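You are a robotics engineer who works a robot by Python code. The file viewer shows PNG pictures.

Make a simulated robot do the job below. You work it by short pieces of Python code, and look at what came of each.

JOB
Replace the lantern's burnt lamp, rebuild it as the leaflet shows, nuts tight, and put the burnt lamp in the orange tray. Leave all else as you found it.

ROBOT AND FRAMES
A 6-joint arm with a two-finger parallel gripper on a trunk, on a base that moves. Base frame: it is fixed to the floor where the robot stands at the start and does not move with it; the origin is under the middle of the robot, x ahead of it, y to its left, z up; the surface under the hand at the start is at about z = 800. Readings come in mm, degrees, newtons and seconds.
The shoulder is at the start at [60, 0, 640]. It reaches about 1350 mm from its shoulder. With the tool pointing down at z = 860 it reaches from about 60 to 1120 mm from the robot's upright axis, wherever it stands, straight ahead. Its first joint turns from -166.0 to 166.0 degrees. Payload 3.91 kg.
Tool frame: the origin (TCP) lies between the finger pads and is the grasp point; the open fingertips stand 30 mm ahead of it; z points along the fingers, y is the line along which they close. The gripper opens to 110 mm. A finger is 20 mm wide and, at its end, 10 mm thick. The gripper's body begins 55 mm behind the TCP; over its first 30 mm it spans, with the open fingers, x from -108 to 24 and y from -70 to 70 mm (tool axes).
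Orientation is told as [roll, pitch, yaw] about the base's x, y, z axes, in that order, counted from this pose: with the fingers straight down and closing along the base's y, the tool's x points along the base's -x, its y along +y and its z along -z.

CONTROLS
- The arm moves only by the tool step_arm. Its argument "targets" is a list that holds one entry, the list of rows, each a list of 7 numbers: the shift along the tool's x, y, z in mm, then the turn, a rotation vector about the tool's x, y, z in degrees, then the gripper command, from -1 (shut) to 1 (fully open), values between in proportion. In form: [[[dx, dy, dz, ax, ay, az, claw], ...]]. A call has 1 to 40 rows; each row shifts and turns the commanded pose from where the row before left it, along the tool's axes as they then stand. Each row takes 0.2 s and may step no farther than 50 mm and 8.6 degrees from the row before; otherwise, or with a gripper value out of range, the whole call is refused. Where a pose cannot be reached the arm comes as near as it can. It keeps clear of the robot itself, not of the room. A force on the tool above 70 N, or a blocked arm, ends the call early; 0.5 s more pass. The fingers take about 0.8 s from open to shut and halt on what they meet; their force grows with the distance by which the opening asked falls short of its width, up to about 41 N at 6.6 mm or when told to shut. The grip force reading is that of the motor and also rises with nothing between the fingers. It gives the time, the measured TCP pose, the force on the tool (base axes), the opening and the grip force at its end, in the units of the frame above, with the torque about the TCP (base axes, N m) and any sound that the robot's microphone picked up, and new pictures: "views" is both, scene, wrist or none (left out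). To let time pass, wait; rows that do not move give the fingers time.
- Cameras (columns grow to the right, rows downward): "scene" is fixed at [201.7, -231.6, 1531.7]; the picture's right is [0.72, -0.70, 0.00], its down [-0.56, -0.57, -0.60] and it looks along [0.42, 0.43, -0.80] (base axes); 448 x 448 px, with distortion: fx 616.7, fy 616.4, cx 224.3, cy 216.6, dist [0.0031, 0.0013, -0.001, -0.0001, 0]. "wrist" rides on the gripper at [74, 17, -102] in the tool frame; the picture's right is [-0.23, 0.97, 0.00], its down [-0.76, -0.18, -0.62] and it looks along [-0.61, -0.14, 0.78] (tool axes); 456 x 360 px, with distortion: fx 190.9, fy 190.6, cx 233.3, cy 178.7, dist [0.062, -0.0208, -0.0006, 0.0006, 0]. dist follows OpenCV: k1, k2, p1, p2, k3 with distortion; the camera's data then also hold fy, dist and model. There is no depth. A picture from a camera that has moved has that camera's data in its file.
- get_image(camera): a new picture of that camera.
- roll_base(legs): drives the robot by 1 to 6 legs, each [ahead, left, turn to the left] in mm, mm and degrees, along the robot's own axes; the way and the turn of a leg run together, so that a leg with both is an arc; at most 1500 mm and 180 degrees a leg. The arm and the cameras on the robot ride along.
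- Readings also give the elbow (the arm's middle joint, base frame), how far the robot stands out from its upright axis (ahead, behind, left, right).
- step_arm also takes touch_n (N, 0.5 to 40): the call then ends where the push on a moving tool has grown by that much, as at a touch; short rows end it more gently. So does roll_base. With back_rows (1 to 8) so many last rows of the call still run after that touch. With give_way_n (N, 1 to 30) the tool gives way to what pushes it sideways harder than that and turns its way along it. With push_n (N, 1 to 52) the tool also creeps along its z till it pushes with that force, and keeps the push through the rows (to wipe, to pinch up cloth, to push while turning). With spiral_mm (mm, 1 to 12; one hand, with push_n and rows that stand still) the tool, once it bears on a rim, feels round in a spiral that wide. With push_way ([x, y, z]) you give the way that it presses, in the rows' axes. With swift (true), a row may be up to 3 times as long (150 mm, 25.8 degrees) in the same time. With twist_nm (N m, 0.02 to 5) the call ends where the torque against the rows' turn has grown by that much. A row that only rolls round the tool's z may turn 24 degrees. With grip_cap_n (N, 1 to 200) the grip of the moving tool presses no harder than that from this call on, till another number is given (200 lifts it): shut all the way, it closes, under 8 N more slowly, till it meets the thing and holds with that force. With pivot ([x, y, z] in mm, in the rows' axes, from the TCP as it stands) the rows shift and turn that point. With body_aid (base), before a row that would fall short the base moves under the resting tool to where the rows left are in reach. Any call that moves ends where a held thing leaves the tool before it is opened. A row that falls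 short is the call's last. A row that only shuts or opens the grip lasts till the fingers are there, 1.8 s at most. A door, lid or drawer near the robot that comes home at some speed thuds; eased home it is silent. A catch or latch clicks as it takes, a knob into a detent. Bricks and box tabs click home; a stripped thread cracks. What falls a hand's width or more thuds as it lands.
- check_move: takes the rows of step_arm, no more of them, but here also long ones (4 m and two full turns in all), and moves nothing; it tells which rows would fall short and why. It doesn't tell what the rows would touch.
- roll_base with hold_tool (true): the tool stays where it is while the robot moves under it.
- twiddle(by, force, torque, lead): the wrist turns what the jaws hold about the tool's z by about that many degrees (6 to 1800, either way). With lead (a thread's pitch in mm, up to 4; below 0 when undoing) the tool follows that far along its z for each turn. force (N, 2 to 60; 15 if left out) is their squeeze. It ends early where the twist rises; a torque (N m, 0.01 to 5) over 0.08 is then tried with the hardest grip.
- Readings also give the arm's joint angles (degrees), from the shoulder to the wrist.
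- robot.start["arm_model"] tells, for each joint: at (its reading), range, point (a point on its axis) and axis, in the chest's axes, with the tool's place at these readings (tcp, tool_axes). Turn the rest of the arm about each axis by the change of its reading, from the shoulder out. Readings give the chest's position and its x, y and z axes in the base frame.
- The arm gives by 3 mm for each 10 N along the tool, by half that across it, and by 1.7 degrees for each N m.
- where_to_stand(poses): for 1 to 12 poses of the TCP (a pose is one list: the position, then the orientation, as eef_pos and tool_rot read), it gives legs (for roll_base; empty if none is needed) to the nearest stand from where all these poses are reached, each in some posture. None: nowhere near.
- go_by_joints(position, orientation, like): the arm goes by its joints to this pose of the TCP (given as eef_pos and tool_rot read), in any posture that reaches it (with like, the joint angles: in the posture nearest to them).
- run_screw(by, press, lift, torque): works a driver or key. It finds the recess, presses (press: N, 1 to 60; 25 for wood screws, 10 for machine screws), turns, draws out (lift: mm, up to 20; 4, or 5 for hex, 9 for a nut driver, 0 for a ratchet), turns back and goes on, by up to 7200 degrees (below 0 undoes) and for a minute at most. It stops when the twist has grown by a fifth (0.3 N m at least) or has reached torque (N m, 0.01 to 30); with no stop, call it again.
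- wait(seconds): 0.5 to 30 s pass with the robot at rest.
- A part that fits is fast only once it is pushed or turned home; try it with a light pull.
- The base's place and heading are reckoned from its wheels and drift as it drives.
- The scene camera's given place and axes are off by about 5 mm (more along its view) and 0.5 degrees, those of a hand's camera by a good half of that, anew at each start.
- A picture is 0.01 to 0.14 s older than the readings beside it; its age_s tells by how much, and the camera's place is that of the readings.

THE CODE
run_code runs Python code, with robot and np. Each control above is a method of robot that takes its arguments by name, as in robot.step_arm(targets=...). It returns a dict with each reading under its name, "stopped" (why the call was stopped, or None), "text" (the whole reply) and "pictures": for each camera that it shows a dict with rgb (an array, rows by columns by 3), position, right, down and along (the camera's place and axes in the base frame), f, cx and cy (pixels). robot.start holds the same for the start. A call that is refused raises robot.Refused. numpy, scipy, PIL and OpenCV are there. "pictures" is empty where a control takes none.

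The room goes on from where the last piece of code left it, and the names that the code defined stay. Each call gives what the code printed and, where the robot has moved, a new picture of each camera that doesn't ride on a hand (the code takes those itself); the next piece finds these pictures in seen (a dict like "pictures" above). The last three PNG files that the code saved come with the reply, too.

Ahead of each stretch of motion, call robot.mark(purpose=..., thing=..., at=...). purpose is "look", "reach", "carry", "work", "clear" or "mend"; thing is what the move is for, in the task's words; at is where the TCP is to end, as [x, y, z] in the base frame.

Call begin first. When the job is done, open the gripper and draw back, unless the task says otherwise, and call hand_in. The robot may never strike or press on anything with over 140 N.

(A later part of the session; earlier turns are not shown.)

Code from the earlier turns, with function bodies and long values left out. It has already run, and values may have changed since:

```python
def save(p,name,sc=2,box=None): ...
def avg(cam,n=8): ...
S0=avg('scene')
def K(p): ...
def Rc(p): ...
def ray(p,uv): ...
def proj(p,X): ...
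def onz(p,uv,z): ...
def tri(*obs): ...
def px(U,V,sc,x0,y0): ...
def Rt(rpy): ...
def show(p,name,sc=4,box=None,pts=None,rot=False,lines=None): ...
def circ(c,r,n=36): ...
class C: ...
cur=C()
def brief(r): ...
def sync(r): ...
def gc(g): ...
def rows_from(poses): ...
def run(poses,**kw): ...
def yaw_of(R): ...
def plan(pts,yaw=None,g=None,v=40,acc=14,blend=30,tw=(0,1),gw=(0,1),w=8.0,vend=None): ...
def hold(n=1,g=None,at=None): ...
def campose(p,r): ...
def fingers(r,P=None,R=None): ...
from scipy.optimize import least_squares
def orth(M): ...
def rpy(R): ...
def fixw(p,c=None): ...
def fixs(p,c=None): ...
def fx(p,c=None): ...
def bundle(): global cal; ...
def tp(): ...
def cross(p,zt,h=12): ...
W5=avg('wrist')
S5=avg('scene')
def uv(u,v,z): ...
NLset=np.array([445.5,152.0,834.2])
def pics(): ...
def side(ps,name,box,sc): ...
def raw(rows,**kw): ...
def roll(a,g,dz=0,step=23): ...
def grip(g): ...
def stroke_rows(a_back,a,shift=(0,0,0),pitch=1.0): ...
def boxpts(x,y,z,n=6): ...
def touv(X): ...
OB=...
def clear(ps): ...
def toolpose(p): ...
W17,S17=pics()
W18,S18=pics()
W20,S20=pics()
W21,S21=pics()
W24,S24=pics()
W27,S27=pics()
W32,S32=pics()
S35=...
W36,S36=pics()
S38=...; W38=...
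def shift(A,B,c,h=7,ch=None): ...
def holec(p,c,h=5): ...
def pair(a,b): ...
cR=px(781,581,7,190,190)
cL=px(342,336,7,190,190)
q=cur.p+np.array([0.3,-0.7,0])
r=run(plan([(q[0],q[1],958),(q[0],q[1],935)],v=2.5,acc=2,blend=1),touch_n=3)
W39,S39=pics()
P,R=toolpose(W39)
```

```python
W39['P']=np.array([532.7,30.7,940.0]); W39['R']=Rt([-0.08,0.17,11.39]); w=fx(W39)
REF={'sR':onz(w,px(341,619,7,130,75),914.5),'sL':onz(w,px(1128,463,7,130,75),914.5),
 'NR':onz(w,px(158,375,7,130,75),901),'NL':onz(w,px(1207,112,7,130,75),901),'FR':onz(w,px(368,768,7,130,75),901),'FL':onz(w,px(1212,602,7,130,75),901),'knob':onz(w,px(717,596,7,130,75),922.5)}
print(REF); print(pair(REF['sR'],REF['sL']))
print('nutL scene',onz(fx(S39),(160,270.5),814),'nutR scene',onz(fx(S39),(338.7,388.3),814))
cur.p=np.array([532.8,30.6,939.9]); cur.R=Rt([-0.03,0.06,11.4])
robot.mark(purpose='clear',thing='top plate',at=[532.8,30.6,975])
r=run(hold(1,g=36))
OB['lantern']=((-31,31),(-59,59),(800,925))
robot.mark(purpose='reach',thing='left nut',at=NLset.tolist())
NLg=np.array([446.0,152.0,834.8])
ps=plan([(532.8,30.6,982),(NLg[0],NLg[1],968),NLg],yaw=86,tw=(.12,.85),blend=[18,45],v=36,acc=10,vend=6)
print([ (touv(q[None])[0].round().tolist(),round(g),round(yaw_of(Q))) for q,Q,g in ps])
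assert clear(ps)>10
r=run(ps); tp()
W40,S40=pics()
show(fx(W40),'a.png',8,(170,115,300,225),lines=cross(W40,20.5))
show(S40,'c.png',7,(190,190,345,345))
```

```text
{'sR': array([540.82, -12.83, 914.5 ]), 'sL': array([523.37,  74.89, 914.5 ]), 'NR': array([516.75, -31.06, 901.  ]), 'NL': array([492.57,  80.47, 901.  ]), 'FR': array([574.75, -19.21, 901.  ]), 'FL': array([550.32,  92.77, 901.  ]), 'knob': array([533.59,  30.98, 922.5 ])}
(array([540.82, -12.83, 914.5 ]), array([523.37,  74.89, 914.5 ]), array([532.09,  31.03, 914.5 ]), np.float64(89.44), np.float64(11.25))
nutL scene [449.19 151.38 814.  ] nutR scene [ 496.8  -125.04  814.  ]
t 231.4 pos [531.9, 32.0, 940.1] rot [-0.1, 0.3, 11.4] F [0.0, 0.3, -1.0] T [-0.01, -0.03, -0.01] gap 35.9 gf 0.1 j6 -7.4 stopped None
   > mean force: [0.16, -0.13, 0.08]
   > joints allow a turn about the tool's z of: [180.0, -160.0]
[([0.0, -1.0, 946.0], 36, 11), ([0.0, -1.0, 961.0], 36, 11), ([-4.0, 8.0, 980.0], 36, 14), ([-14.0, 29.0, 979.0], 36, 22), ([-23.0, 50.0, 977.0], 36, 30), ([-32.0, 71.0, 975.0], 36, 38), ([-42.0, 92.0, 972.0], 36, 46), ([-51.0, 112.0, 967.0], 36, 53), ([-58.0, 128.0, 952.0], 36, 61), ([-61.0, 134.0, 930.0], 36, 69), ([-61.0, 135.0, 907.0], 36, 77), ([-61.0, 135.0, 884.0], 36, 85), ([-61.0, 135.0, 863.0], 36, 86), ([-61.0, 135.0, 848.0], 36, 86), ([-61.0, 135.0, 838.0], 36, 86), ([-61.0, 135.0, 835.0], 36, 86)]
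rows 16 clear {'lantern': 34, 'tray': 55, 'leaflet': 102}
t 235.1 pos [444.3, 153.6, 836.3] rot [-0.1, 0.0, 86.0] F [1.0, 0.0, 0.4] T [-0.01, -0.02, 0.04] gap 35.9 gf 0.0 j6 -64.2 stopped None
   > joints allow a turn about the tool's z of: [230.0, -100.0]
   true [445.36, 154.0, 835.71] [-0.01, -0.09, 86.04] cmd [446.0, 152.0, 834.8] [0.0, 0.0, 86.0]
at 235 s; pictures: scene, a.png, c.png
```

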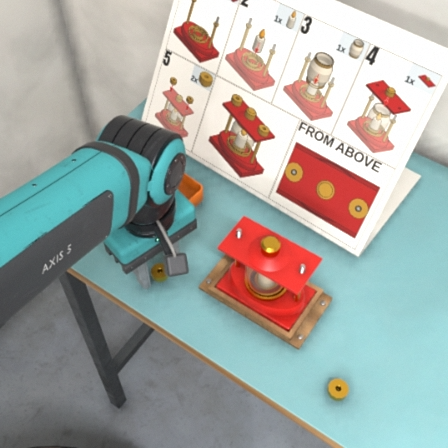

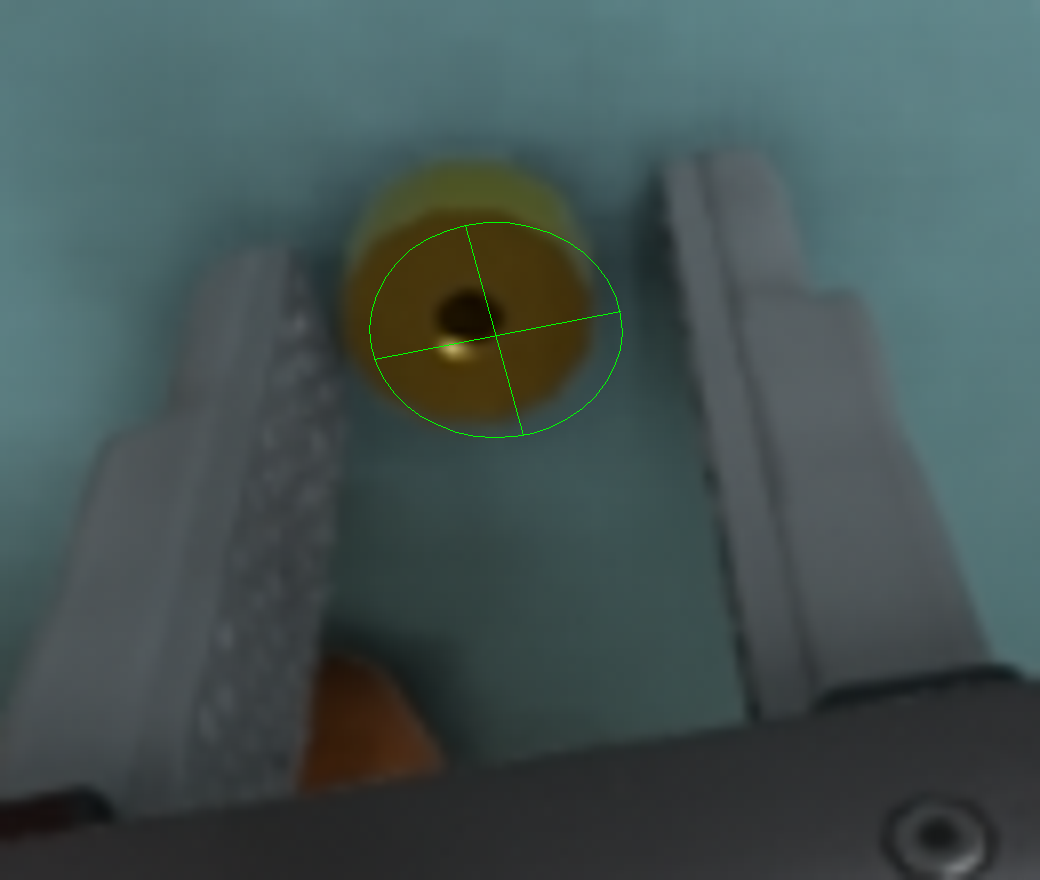

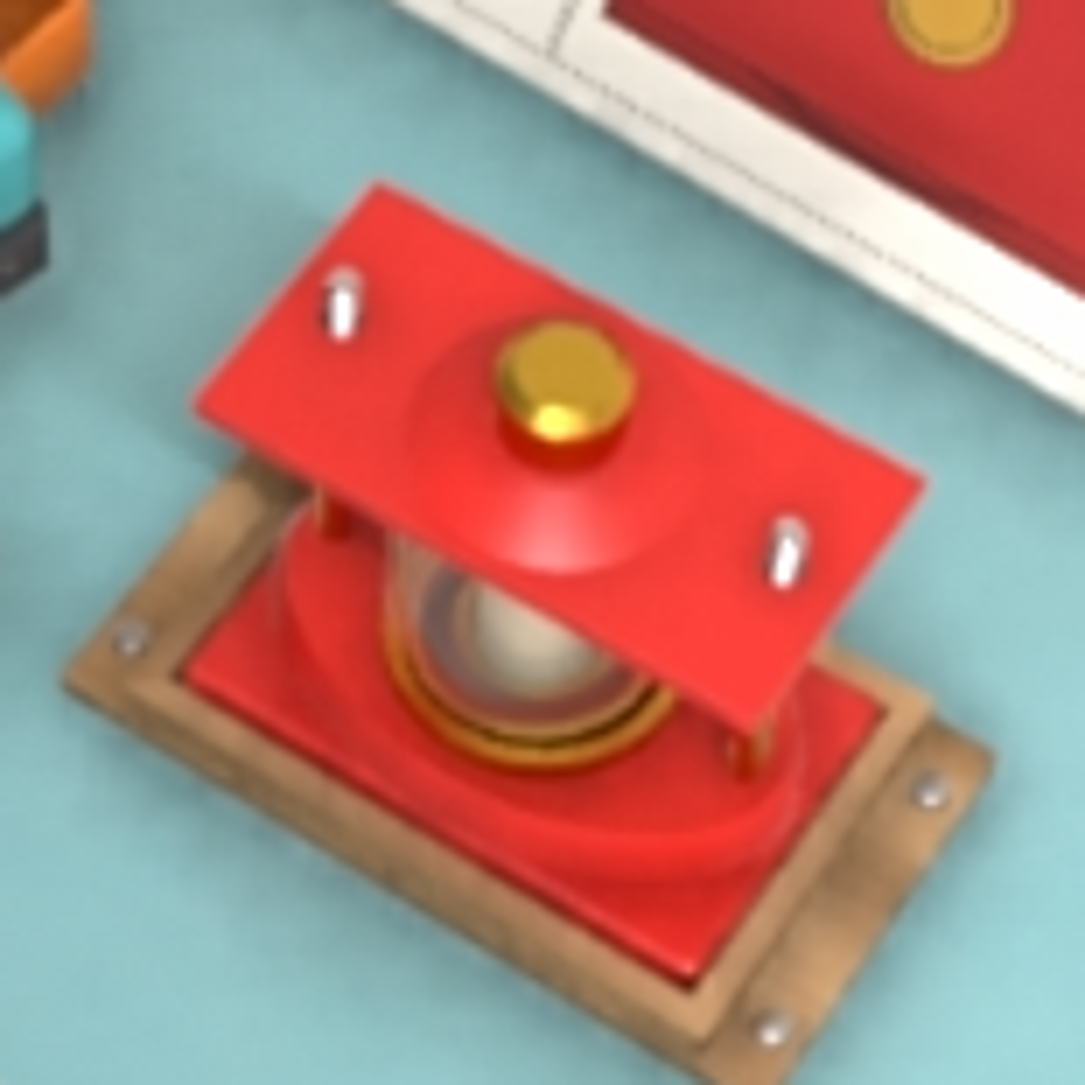

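```python
P,R=toolpose(W40); X=onz(fx(W40),px(470,315,8,170,115),813.8); print(X,X-P)
q=cur.p+np.r_[.8*(X-P)[:2],-1.2]
r=run([(q,cur.R,32),(q,cur.R,29)]+[(q,cur.R,0)]*2,grip_cap_n=20); tp()
W41,S41=pics()
show(fx(W41),'a.png',8,(170,115,300,225),lines=cross(W41,20.5))
```

```text
[446.77 151.89 813.8 ] [  2.05  -1.87 -22.27]
t 236.4 pos [446.6, 152.4, 834.8] rot [0.1, 0.1, 85.8] F [-1.0, 0.1, 0.4] T [-0.02, -0.02, -0.01] gap 23.6 gf 19.3 j6 -64.6 stopped None
   > mean force: [-0.07, -0.31, 0.12]
   > joints allow a turn about the tool's z of: [230.0, -100.0]
   true [446.98, 151.91, 836.02] [0.04, -0.02, 86.1] cmd [447.64, 150.5, 833.6] [0.0, 0.0, 86.0]
at 236 s; pictures: scene, a.png
```

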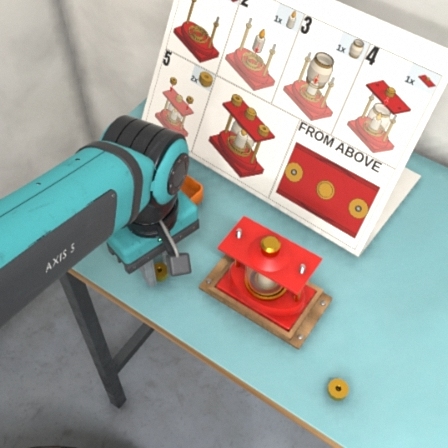

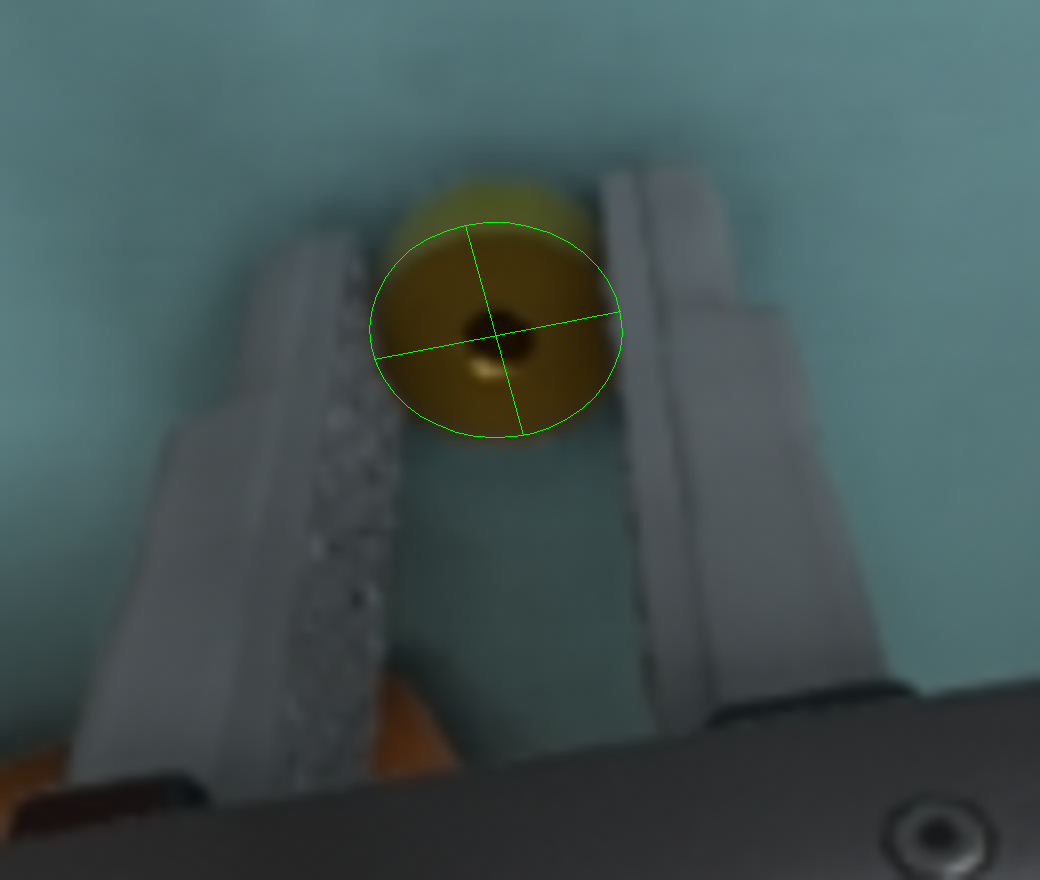

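```python
cur.p=np.array([447.0,151.7,834.7])
robot.mark(purpose='carry',thing='left nut',at=[523.3,75.6,941])
ps=plan([(447.0,151.7,970),(523.3,75.6,978),(523.3,75.6,953)],yaw=161.7,tw=(.2,.92),blend=[45,18],v=34,acc=10,vend=5)
print([ (touv(q[None])[0].round().tolist(),round(yaw_of(Q))) for q,Q,g in ps])
assert clear(ps)>10
r=run(ps); tp()
W42,S42=pics(); P,R=toolpose(W42); print(P)
show(fx(W42),'a.png',6,(150,20,400,225),pts=np.array(list(REF.values())))
show(fx(W5),'b.png',6,(150,20,400,225),pts=np.array(list(REF.values())))
side([S5,S42],'c.png',(205,190,295,280),8)
```

```text
[([-60.0, 134.0, 841.0], 86), ([-60.0, 134.0, 856.0], 86), ([-60.0, 134.0, 875.0], 86), ([-60.0, 134.0, 893.0], 90), ([-60.0, 134.0, 911.0], 98), ([-60.0, 134.0, 929.0], 106), ([-58.0, 131.0, 947.0], 113), ([-52.0, 123.0, 962.0], 121), ([-44.0, 109.0, 971.0], 129), ([-34.0, 94.0, 974.0], 137), ([-23.0, 79.0, 975.0], 145), ([-13.0, 64.0, 976.0], 152), ([-4.0, 50.0, 974.0], 160), ([-1.0, 45.0, 964.0], 162), ([-0.0, 45.0, 956.0], 162), ([-0.0, 45.0, 953.0], 162)]
rows 16 clear {'lantern': 34, 'tray': 61, 'leaflet': 138}
t 240.0 pos [523.3, 73.9, 954.1] rot [-0.1, -0.1, 161.5] F [-0.1, 1.0, -0.2] T [0.0, -0.02, 0.0] gap 23.6 gf 18.6 j6 -152.4 stopped None
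   > joints allow a turn about the tool's z of: [320.0, -20.0]
   true [524.4, 74.63, 954.23] [-0.11, -0.15, 161.52] cmd [523.3, 75.6, 953.0] [0.0, 0.0, 161.7]
[523.74  74.19 954.15]
at 240 s; pictures: scene, a.png, b.png, c.png
```

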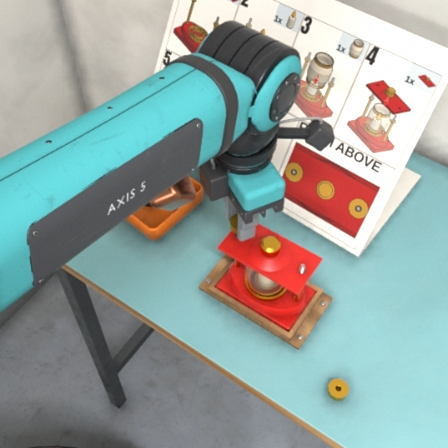

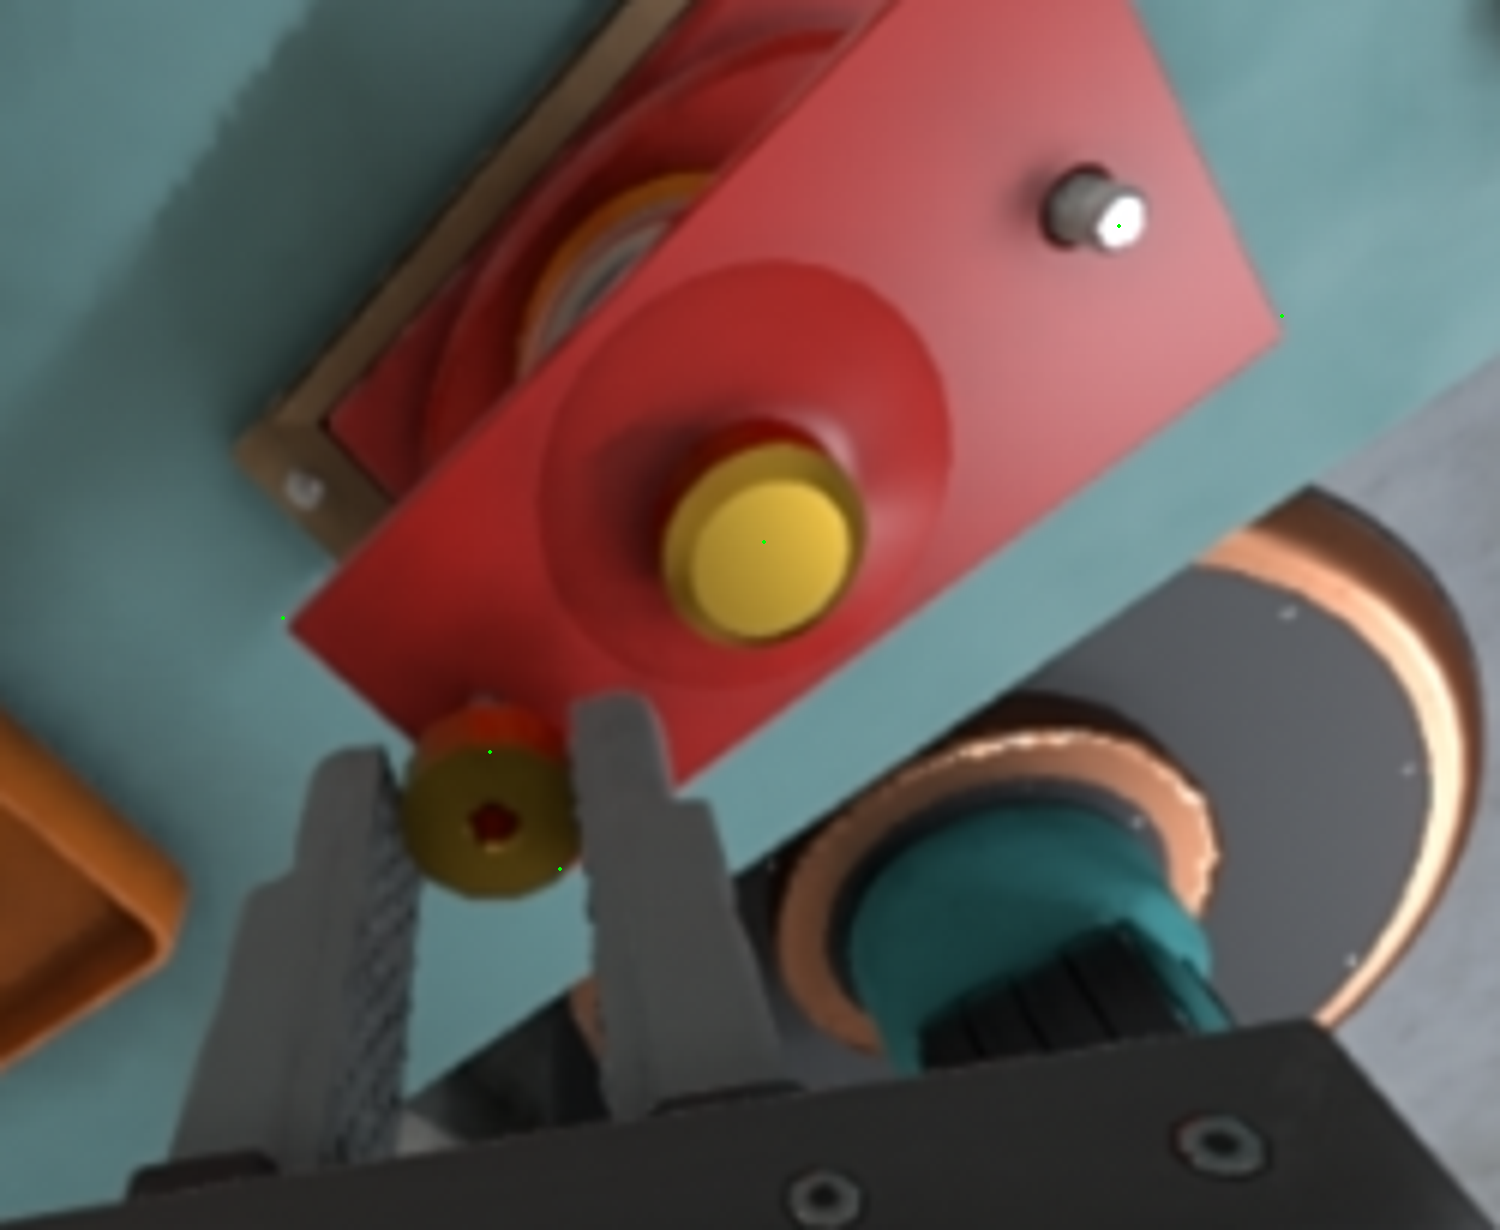

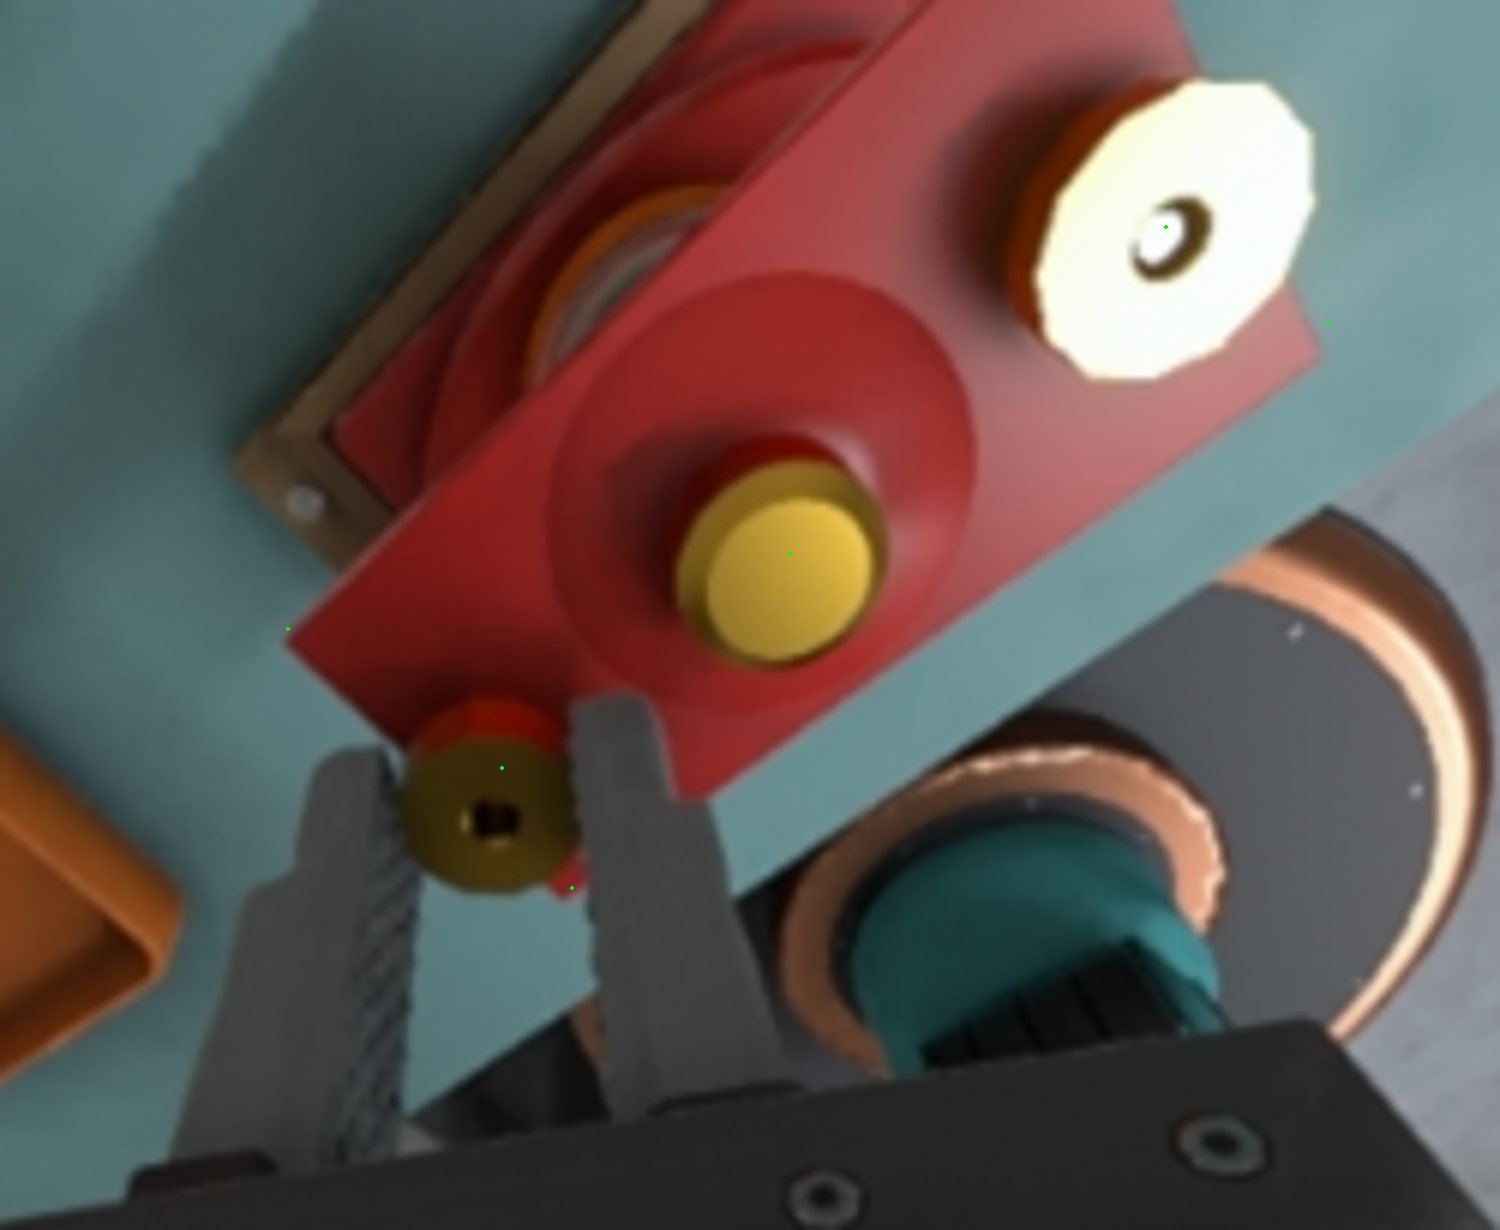

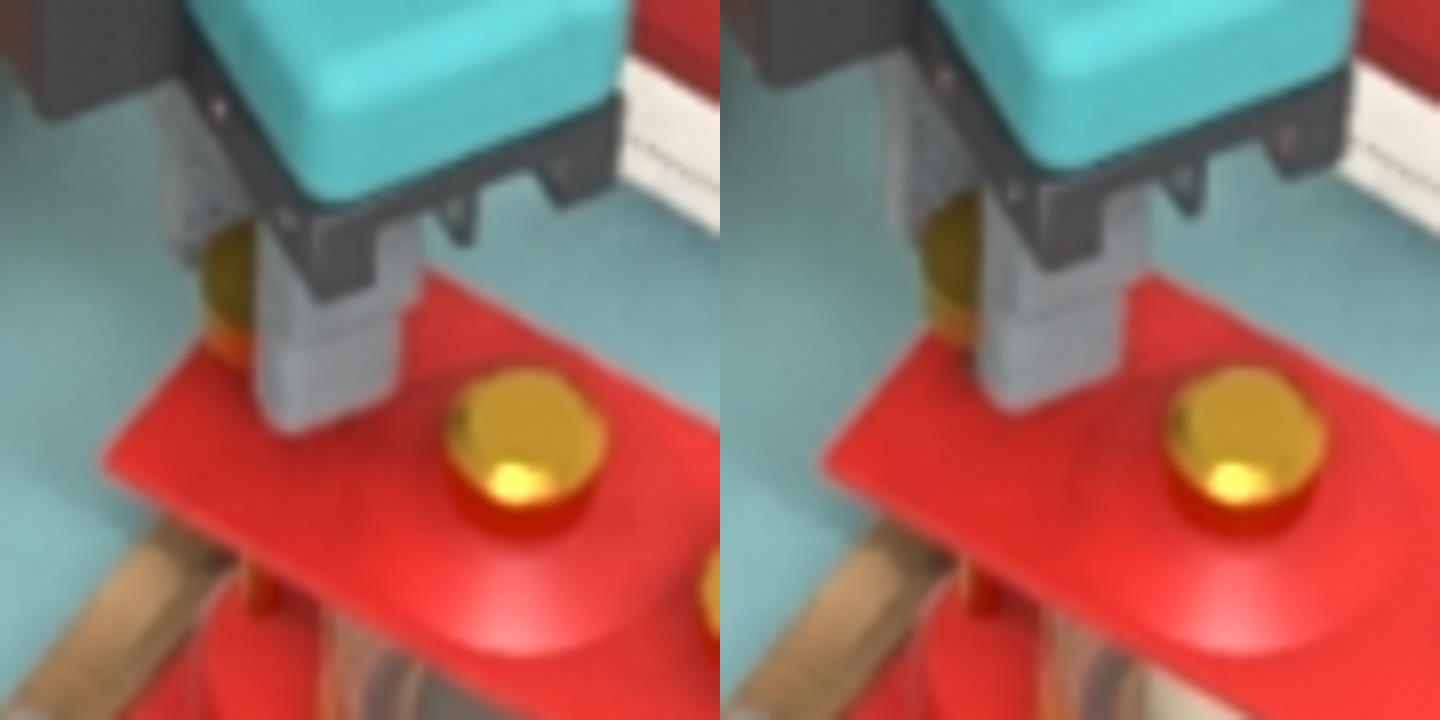

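```python
w=fx(W42); w39=fx(W39); f6=lambda a,b:px(a,b,6,150,20)
print('knob',tri((w,f6(771,558)),(w39,px(717,596,7,130,75))),'sR',tri((w,f6(1122,220)),(w39,px(341,619,7,130,75))))
print('FL',tri((w,f6(286,627)),(w39,px(1212,602,7,130,75))),'NR',tri((w,f6(1284,337)),(w39,px(158,375,7,130,75))))
def fitc(X):
    A=np.c_[2*X[:,:2],np.ones(len(X))]; s=np.linalg.lstsq(A,(X[:,:2]**2).sum(1),rcond=None)[0]; return s[:2],np.sqrt(s[2]+s[:2]@s[:2])
for z in(901,902,903):
    c,rr=fitc(np.array([onz(w,f6(*a),z) for a in[(540,500),(951,450),(775,260),(715,688)]])); h=onz(w,f6(1080,207),z)[:2]
    print(z,c,rr,h,np.linalg.norm(c-h),'holeL',c+(c-h)/np.linalg.norm(c-h)*45.2-P[:2],'base',onz(w,f6(484,693),z)-R[:,0]*3-P)
print(shift(S5,S42,(246,241),5), proj(fx(S5),[(523,75.7,917.5),(523,75.7,924.1)]))
```

```text
knob (array([532.3 ,  31.01, 924.5 ]), [0.0, 0.0]) sR (array([541.1 , -13.14, 914.12]), [0.2, 0.2])
FL (array([549.43,  92.41, 902.4 ]), [0.2, 0.2]) NR (array([515.53, -29.79, 903.82]), [0.0, 0.0])
901 [531.34  31.13] 26.568656797990975 [540.4  -13.79] 45.82631937667832 holeL [-1.35  1.24] base [ -0.72   1.3  -53.15]
902 [531.71  31.13] 26.398969196571667 [540.72 -13.5 ] 45.533637730195856 holeL [-0.97  1.25] base [ -0.31   1.03 -52.15]
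903 [532.08  31.14] 26.229281595146023 [541.03 -13.21] 45.240956083706806 holeL [-0.6   1.26] base [  0.1    0.75 -51.15]
[ 0.42 -2.83] [[238.96 228.42]
 [239.07 225.27]]
at 240 s; pictures: none, as the robot has not moved
```

```python
q=cur.p+np.array([-0.3,0.8,0])
r=run(plan([(q[0],q[1],950.5),(q[0],q[1],935)],v=2.2,acc=2,blend=1),touch_n=3); tp()
W43,S43=pics(); P,R=toolpose(W43); print(P,q)
show(fx(W43),'a.png',8,(170,115,300,225),lines=cross(W43,20.5))
side([S42,S43],'c.png',(205,190,295,280),8)
```

```text
t 242.2 pos [523.9, 76.7, 942.1] rot [0.0, 0.0, 161.5] F [-0.9, -2.6, 1.2] T [-0.05, 0.0, -0.05] gap 23.6 gf 18.8 j6 -152.1 stopped stopped in row 9: the force on the tool changed by as much as was asked; the commanded pose now lies on the row's line, as far along as the tool got
   > joints allow a turn about the tool's z of: [320.0, -20.0]
   > stopped in row 9: the force on the tool changed by as much as was asked; the commanded pose now lies on the row's line, as far along as the tool got
   true [523.68, 76.79, 943.11] [-0.05, -0.07, 161.42] cmd [523.9, 76.7, 942.1] [0.0, 0.0, 161.5]
[523.81  76.74 942.5 ] [523.   76.4 953. ]
at 242 s; pictures: scene, a.png, c.png
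```

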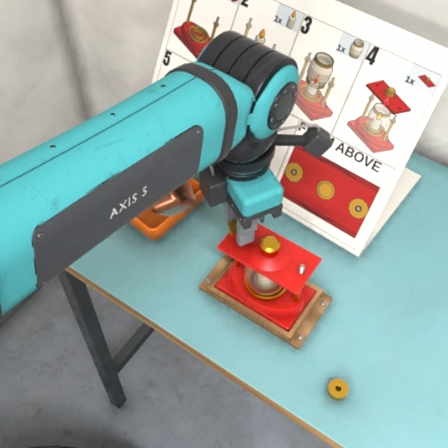

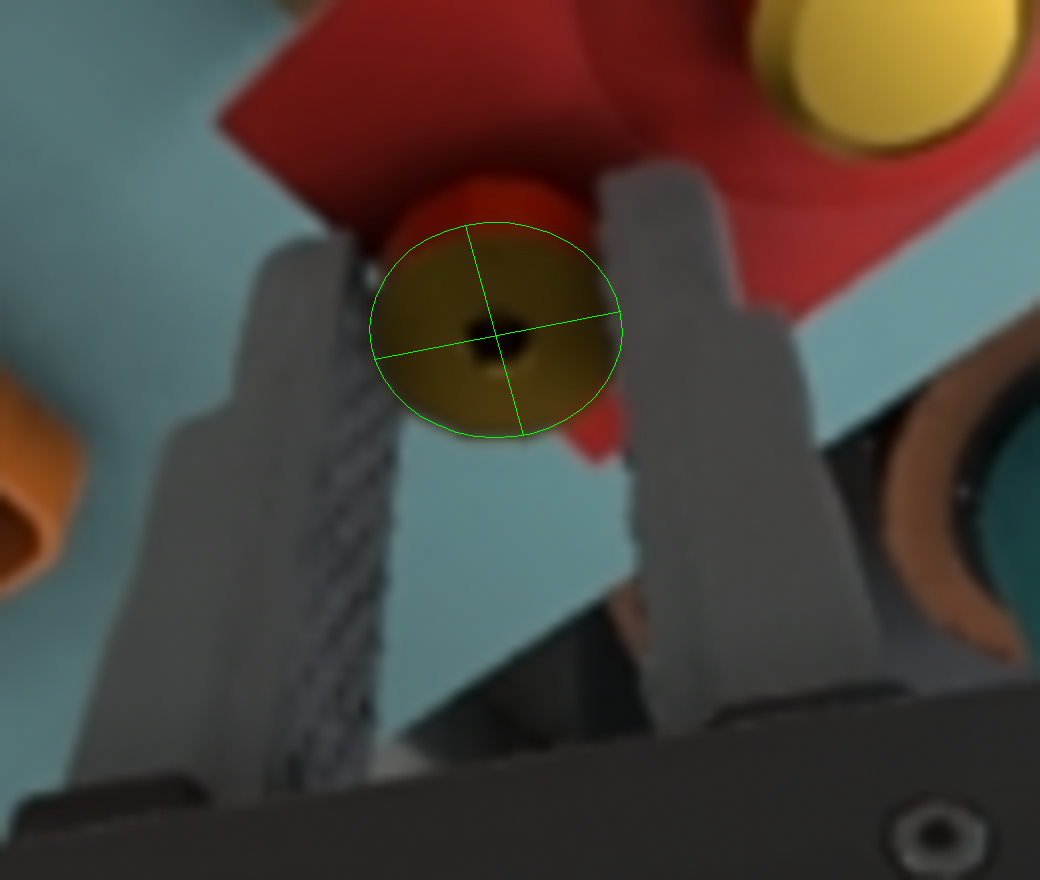

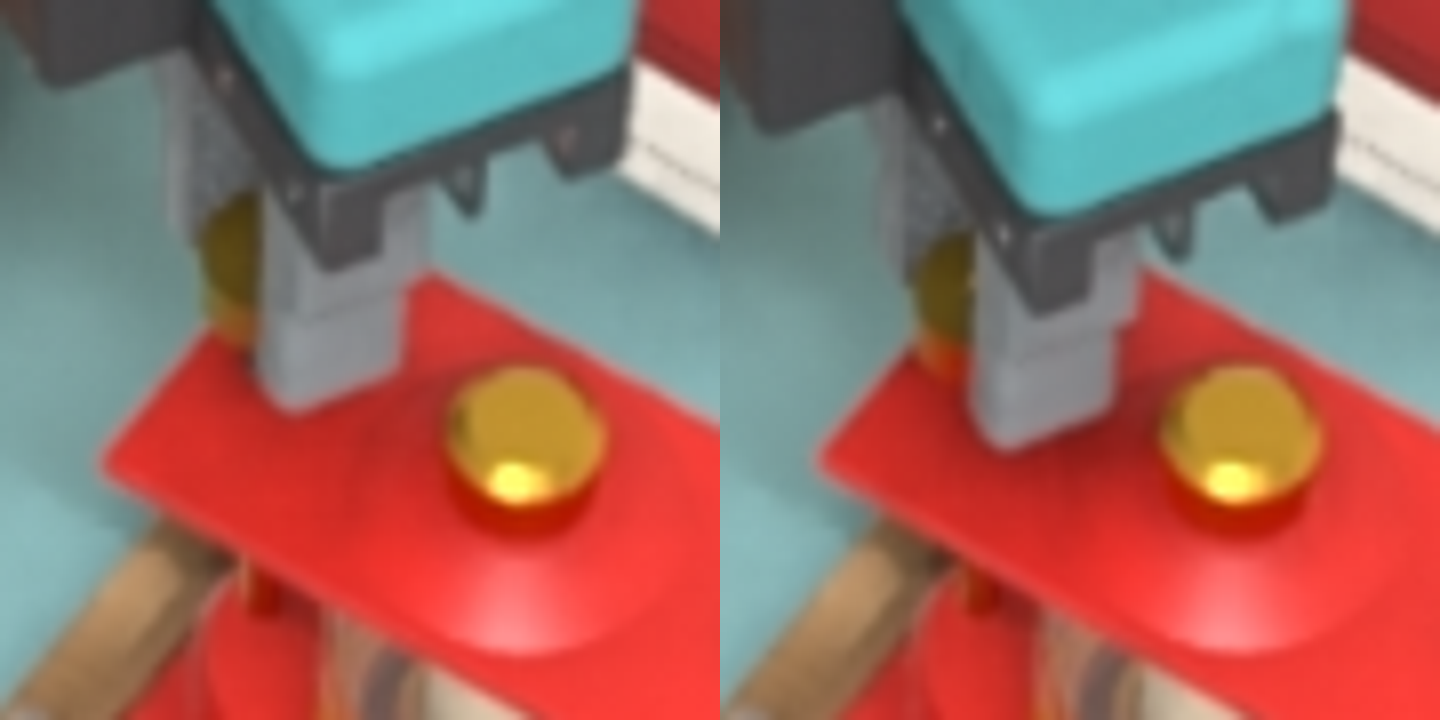

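```python
cur.p=np.array([523.6,76.7,942.5]); cur.R=Rt([0,0,161.6])
robot.mark(purpose='work',thing='left nut',at=[523.3,75.8,937])
d=cur.R.T@np.array([-0.3,-0.9,-0.5])
r=raw([[*d,0,0,5,-1]]+roll(305,0,dz=0,step=18),push_n=3,twist_nm=0.15); tp()
W44,S44=pics()
show(fx(W44),'a.png',8,(170,115,300,225),lines=cross(W44,20.5))
side([S43,S44],'c.png',(205,190,295,280),8)
```

```text
t 246.9 pos [523.2, 75.1, 940.2] rot [0.2, 0.0, -148.4] F [0.9, -0.5, 2.8] T [-0.01, 0.0, 0.04] gap 23.6 gf 18.8 j6 158.0 stopped None
   > joints allow a turn about the tool's z of: [10.0, -330.0]
   true [524.7, 76.51, 940.16] [0.35, 0.03, -148.37] cmd [523.3, 75.8, 942.0] [0.0, 0.0, -148.4]
at 247 s; pictures: scene, a.png, c.png
```

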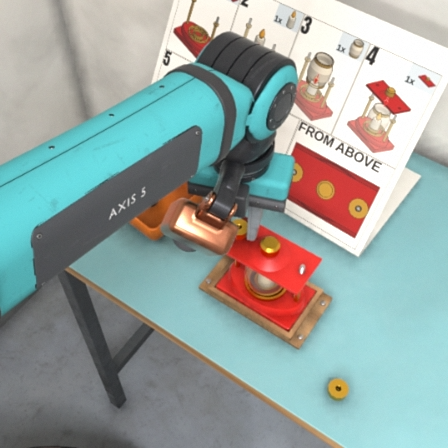

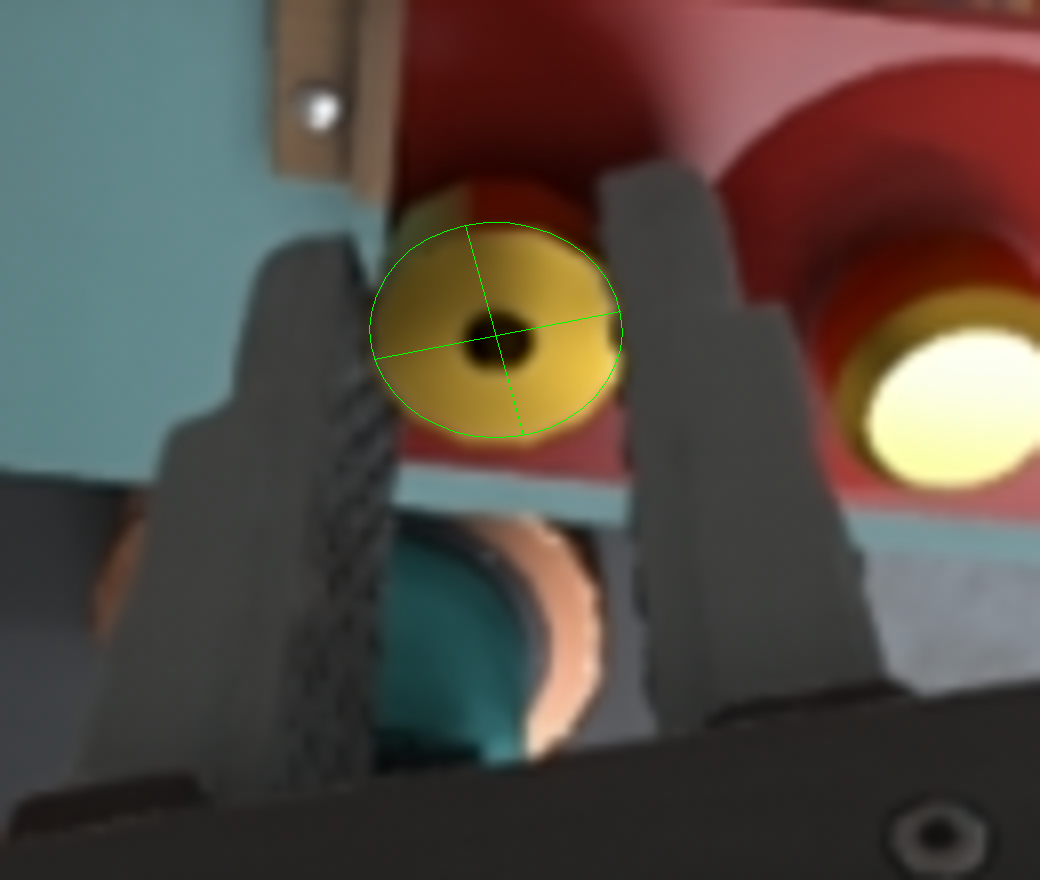

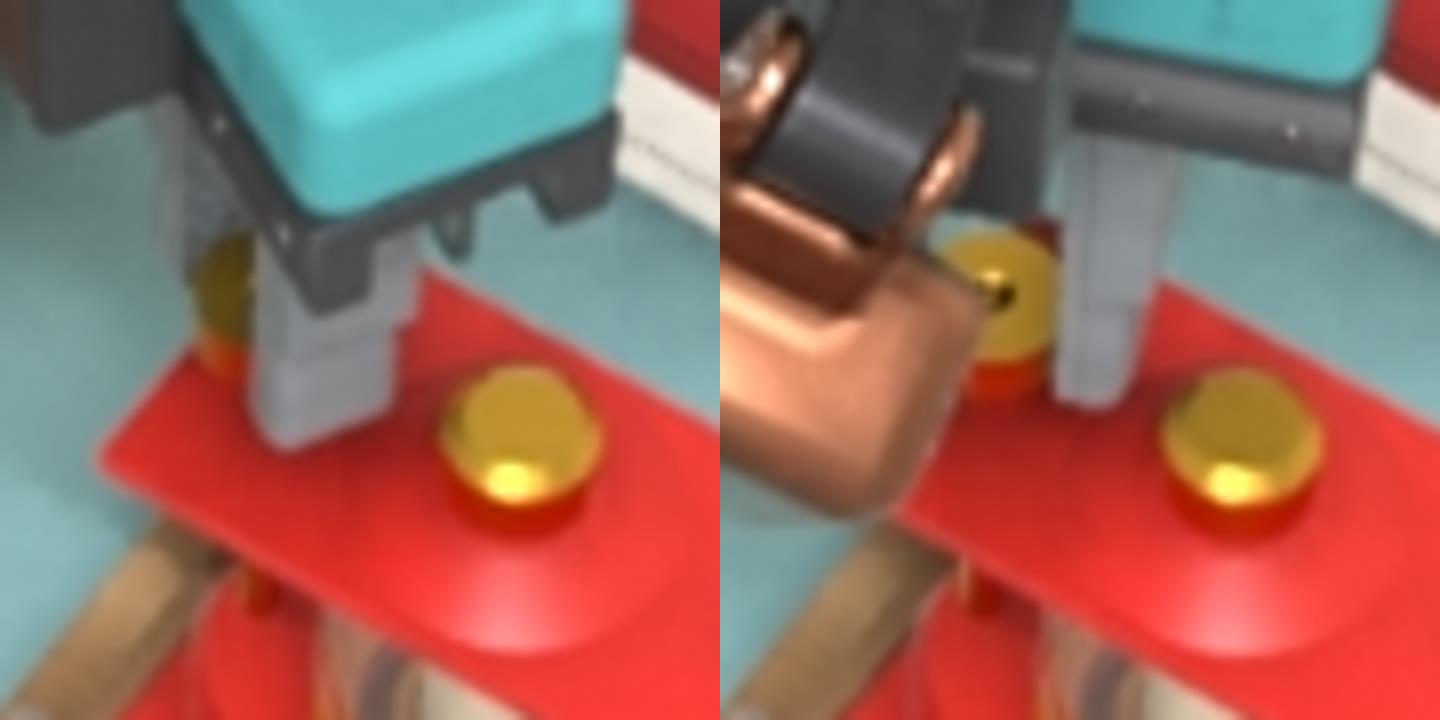

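```python
cur.p[2]=939.6
def run_down(n,first_up=1.0):
    for i in range(n):
        j6=cur.r['joint angles'][-1]; back=-(j6+152)
        up=first_up if i==0 else (0.35 if cur.r['eef_pos'][2]>938.3 else 0.86)
        r=raw(grip(32)+roll(back,32,dz=-up)+grip(0))
        if r['stopped'] or np.linalg.norm(r['contact_force'])>8 or r['finger_gap']<21: print('halt'); return r
        S=avg('scene',4)
        r=raw(roll(310,0,dz=0.86,step=23 if i<2 else 16),twist_nm=0.15)
        SS.append(avg('scene',4))
        if r['stopped'] or np.linalg.norm(r['contact_force'])>8: return r
    return r
SS=[]
r=run_down(5); tp()
W45,S45=pics()
show(fx(W45),'a.png',8,(170,115,300,225),lines=cross(W45,20.5))
side([S44]+SS+[S0],'c.png',(222,210,256,250),7)
```

```text
t 251.4 pos [523.5, 77.0, 942.4] rot [-0.2, 0.1, 161.9] F [1.0, 0.2, -0.3] T [-0.01, -0.06, 0.0] gap 24.0 gf 18.8 j6 -152.6 stopped None
   > joints allow a turn about the tool's z of: [320.0, -20.0]
t 254.9 pos [522.6, 76.3, 940.7] rot [0.1, 0.0, -148.4] F [-0.2, 2.1, 2.9] T [0.03, 0.02, 0.05] gap 24.0 gf 19.1 j6 157.8 stopped None
   > joints allow a turn about the tool's z of: [10.0, -330.0]
t 260.0 pos [522.1, 75.2, 941.6] rot [-0.2, 0.0, 161.8] F [0.6, 0.5, 0.2] T [-0.04, -0.04, -0.02] gap 24.0 gf 20.3 j6 -152.7 stopped None
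   > joints allow a turn about the tool's z of: [320.0, -20.0]
t 263.6 pos [523.3, 75.3, 939.8] rot [0.1, -0.2, -148.6] F [-1.2, 2.3, 3.6] T [0.02, -0.03, 0.04] gap 23.8 gf 20.3 j6 158.1 stopped None
   > joints allow a turn about the tool's z of: [10.0, -330.0]
t 268.6 pos [523.2, 76.2, 939.5] rot [-0.2, 0.1, 161.9] F [0.9, 0.3, 0.2] T [0.03, -0.01, 0.01] gap 23.6 gf 19.3 j6 -152.6 stopped None
   > joints allow a turn about the tool's z of: [320.0, -20.0]
t 273.3 pos [523.1, 75.9, 939.2] rot [-0.1, 0.0, -148.3] F [1.1, 0.6, -0.3] T [0.11, 0.0, 0.03] gap 23.6 gf 19.4 j6 157.5 stopped None
   > joints allow a turn about the tool's z of: [10.0, -330.0]
t 277.9 pos [523.4, 76.1, 939.9] rot [-0.3, 0.0, 161.2] F [-1.2, -0.3, -0.3] T [-0.01, 0.07, 0.0] gap 23.6 gf 19.0 j6 -152.0 stopped None
   > joints allow a turn about the tool's z of: [320.0, -20.0]
t 281.7 pos [523.1, 75.5, 940.2] rot [0.1, 0.3, -61.8] F [-1.6, -0.6, 0.5] T [-0.04, 0.01, -0.17] gap 23.7 gf 17.6 j6 71.0 stopped stopped in row 16: the torque grew by the amount asked; the commanded pose is now the measured one
   > joints allow a turn about the tool's z of: [100.0, -240.0]
   > stopped in row 16: the torque grew by the amount asked; the commanded pose is now the measured one
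   true [523.38, 76.41, 940.28] [0.05, 0.16, -61.83] cmd [523.1, 75.5, 940.2] [0.1, 0.3, -61.8]
at 282 s; pictures: scene, a.png, c.png
```

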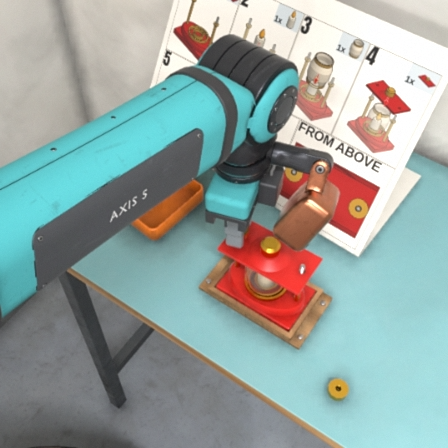

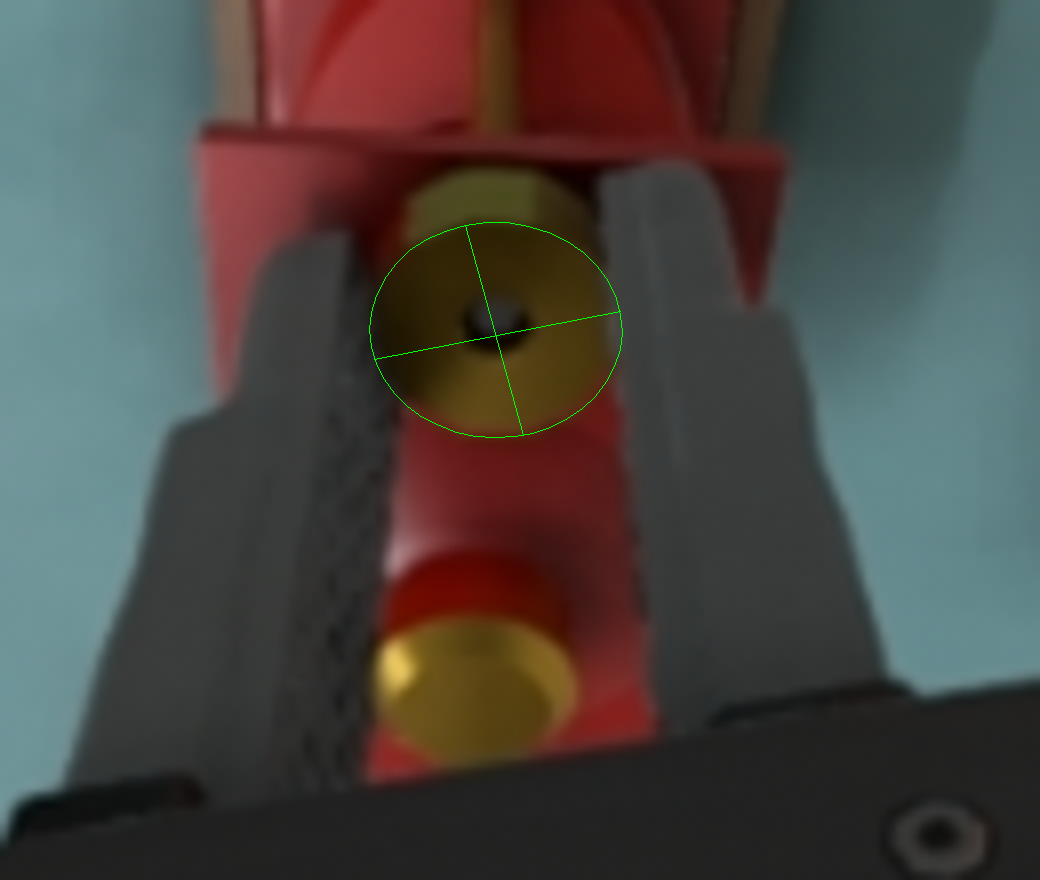

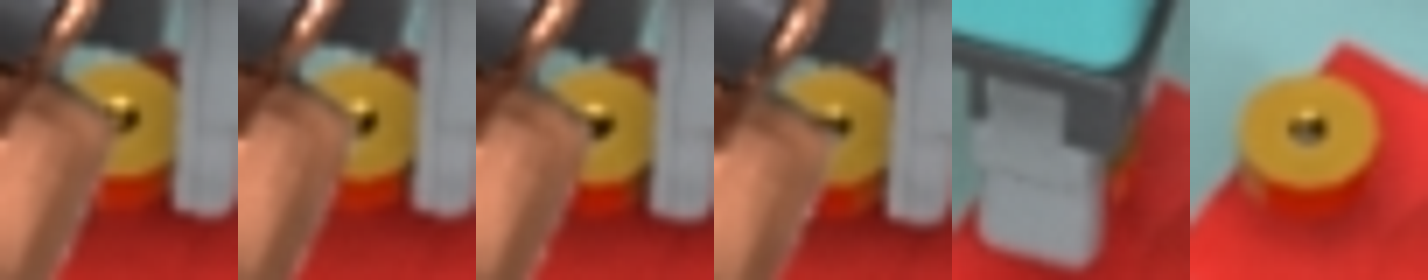

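```python
def snug(target=0.35,maxn=10,step=4):
    for i in range(maxn):
        if cur.r['joint angles'][-1]>165: print('joint end'); break
        r=raw([[0,0,0,0,0,step/2,-1]]*2,grip_cap_n=32)
        if r['stopped'] or r['torque'][2]>target: break
    return r
r=snug(maxn=3)
W46,S46=pics()
side([W45,W46],'a.png',(205,125,260,180),12)
```

```text
t 282.5 pos [523.4, 75.9, 940.3] rot [0.0, 0.1, -64.9] F [0.0, -0.1, -0.1] T [0.03, -0.09, 0.21] gap 23.2 gf 32.1 j6 74.1 stopped None
   > joints allow a turn about the tool's z of: [90.0, -240.0]
t 283.3 pos [523.6, 75.7, 940.3] rot [0.0, 0.3, -68.9] F [-0.4, 1.1, -0.2] T [0.01, 0.01, 0.23] gap 23.2 gf 31.6 j6 78.0 stopped None
   > joints allow a turn about the tool's z of: [90.0, -250.0]
t 284.2 pos [523.2, 75.9, 940.3] rot [0.2, 0.1, -72.8] F [0.9, -0.1, 0.3] T [-0.03, 0.03, 0.29] gap 23.3 gf 31.8 j6 82.1 stopped None
   > joints allow a turn about the tool's z of: [90.0, -250.0]
at 284 s; pictures: scene, a.png
```

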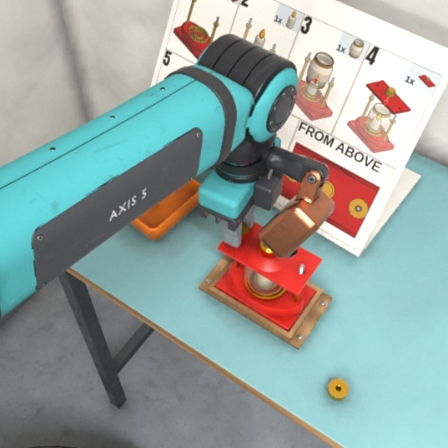

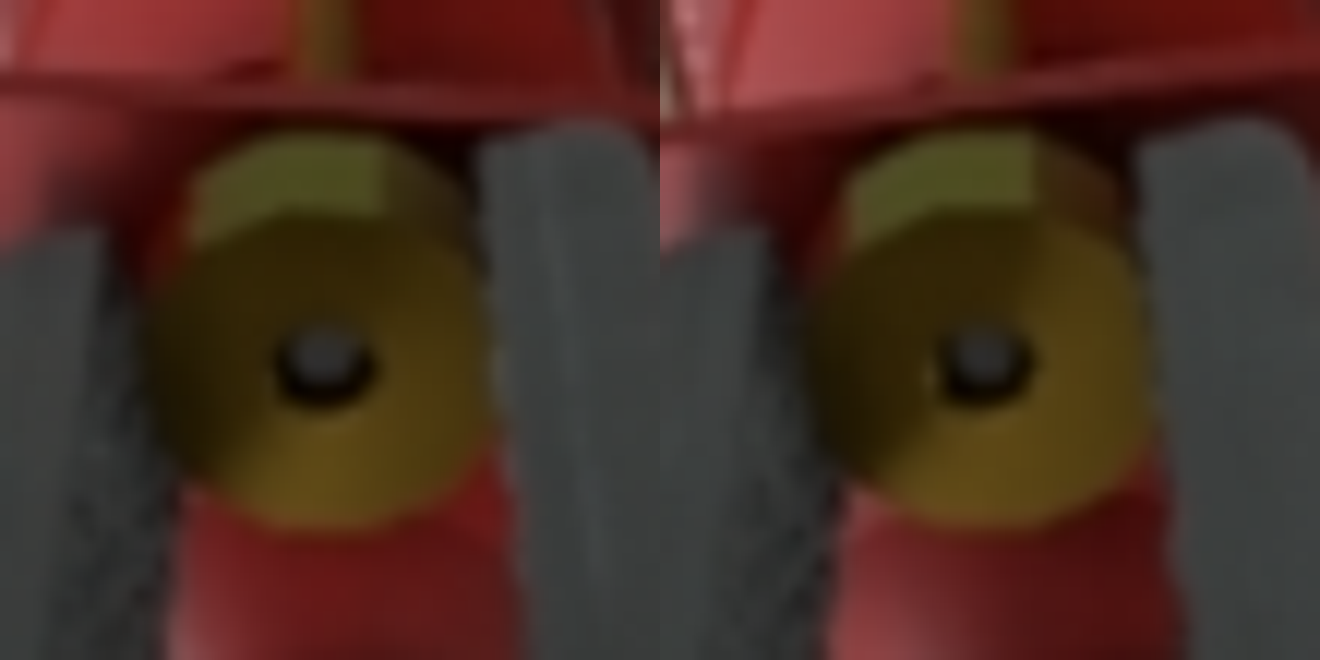

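```python
r=raw([[0,0,0,0,0,2.4,-1]]*5)
W47,S47=pics()
side([W46,W47],'a.png',(205,125,260,180),12)
```

```text
t 285.5 pos [523.6, 75.5, 940.4] rot [0.1, 0.1, -84.8] F [-2.5, -0.3, -0.4] T [-0.02, 0.09, 0.35] gap 23.4 gf 32.7 j6 94.0 stopped None
   > joints allow a turn about the tool's z of: [70.0, -260.0]
at 286 s; pictures: scene, a.png
```

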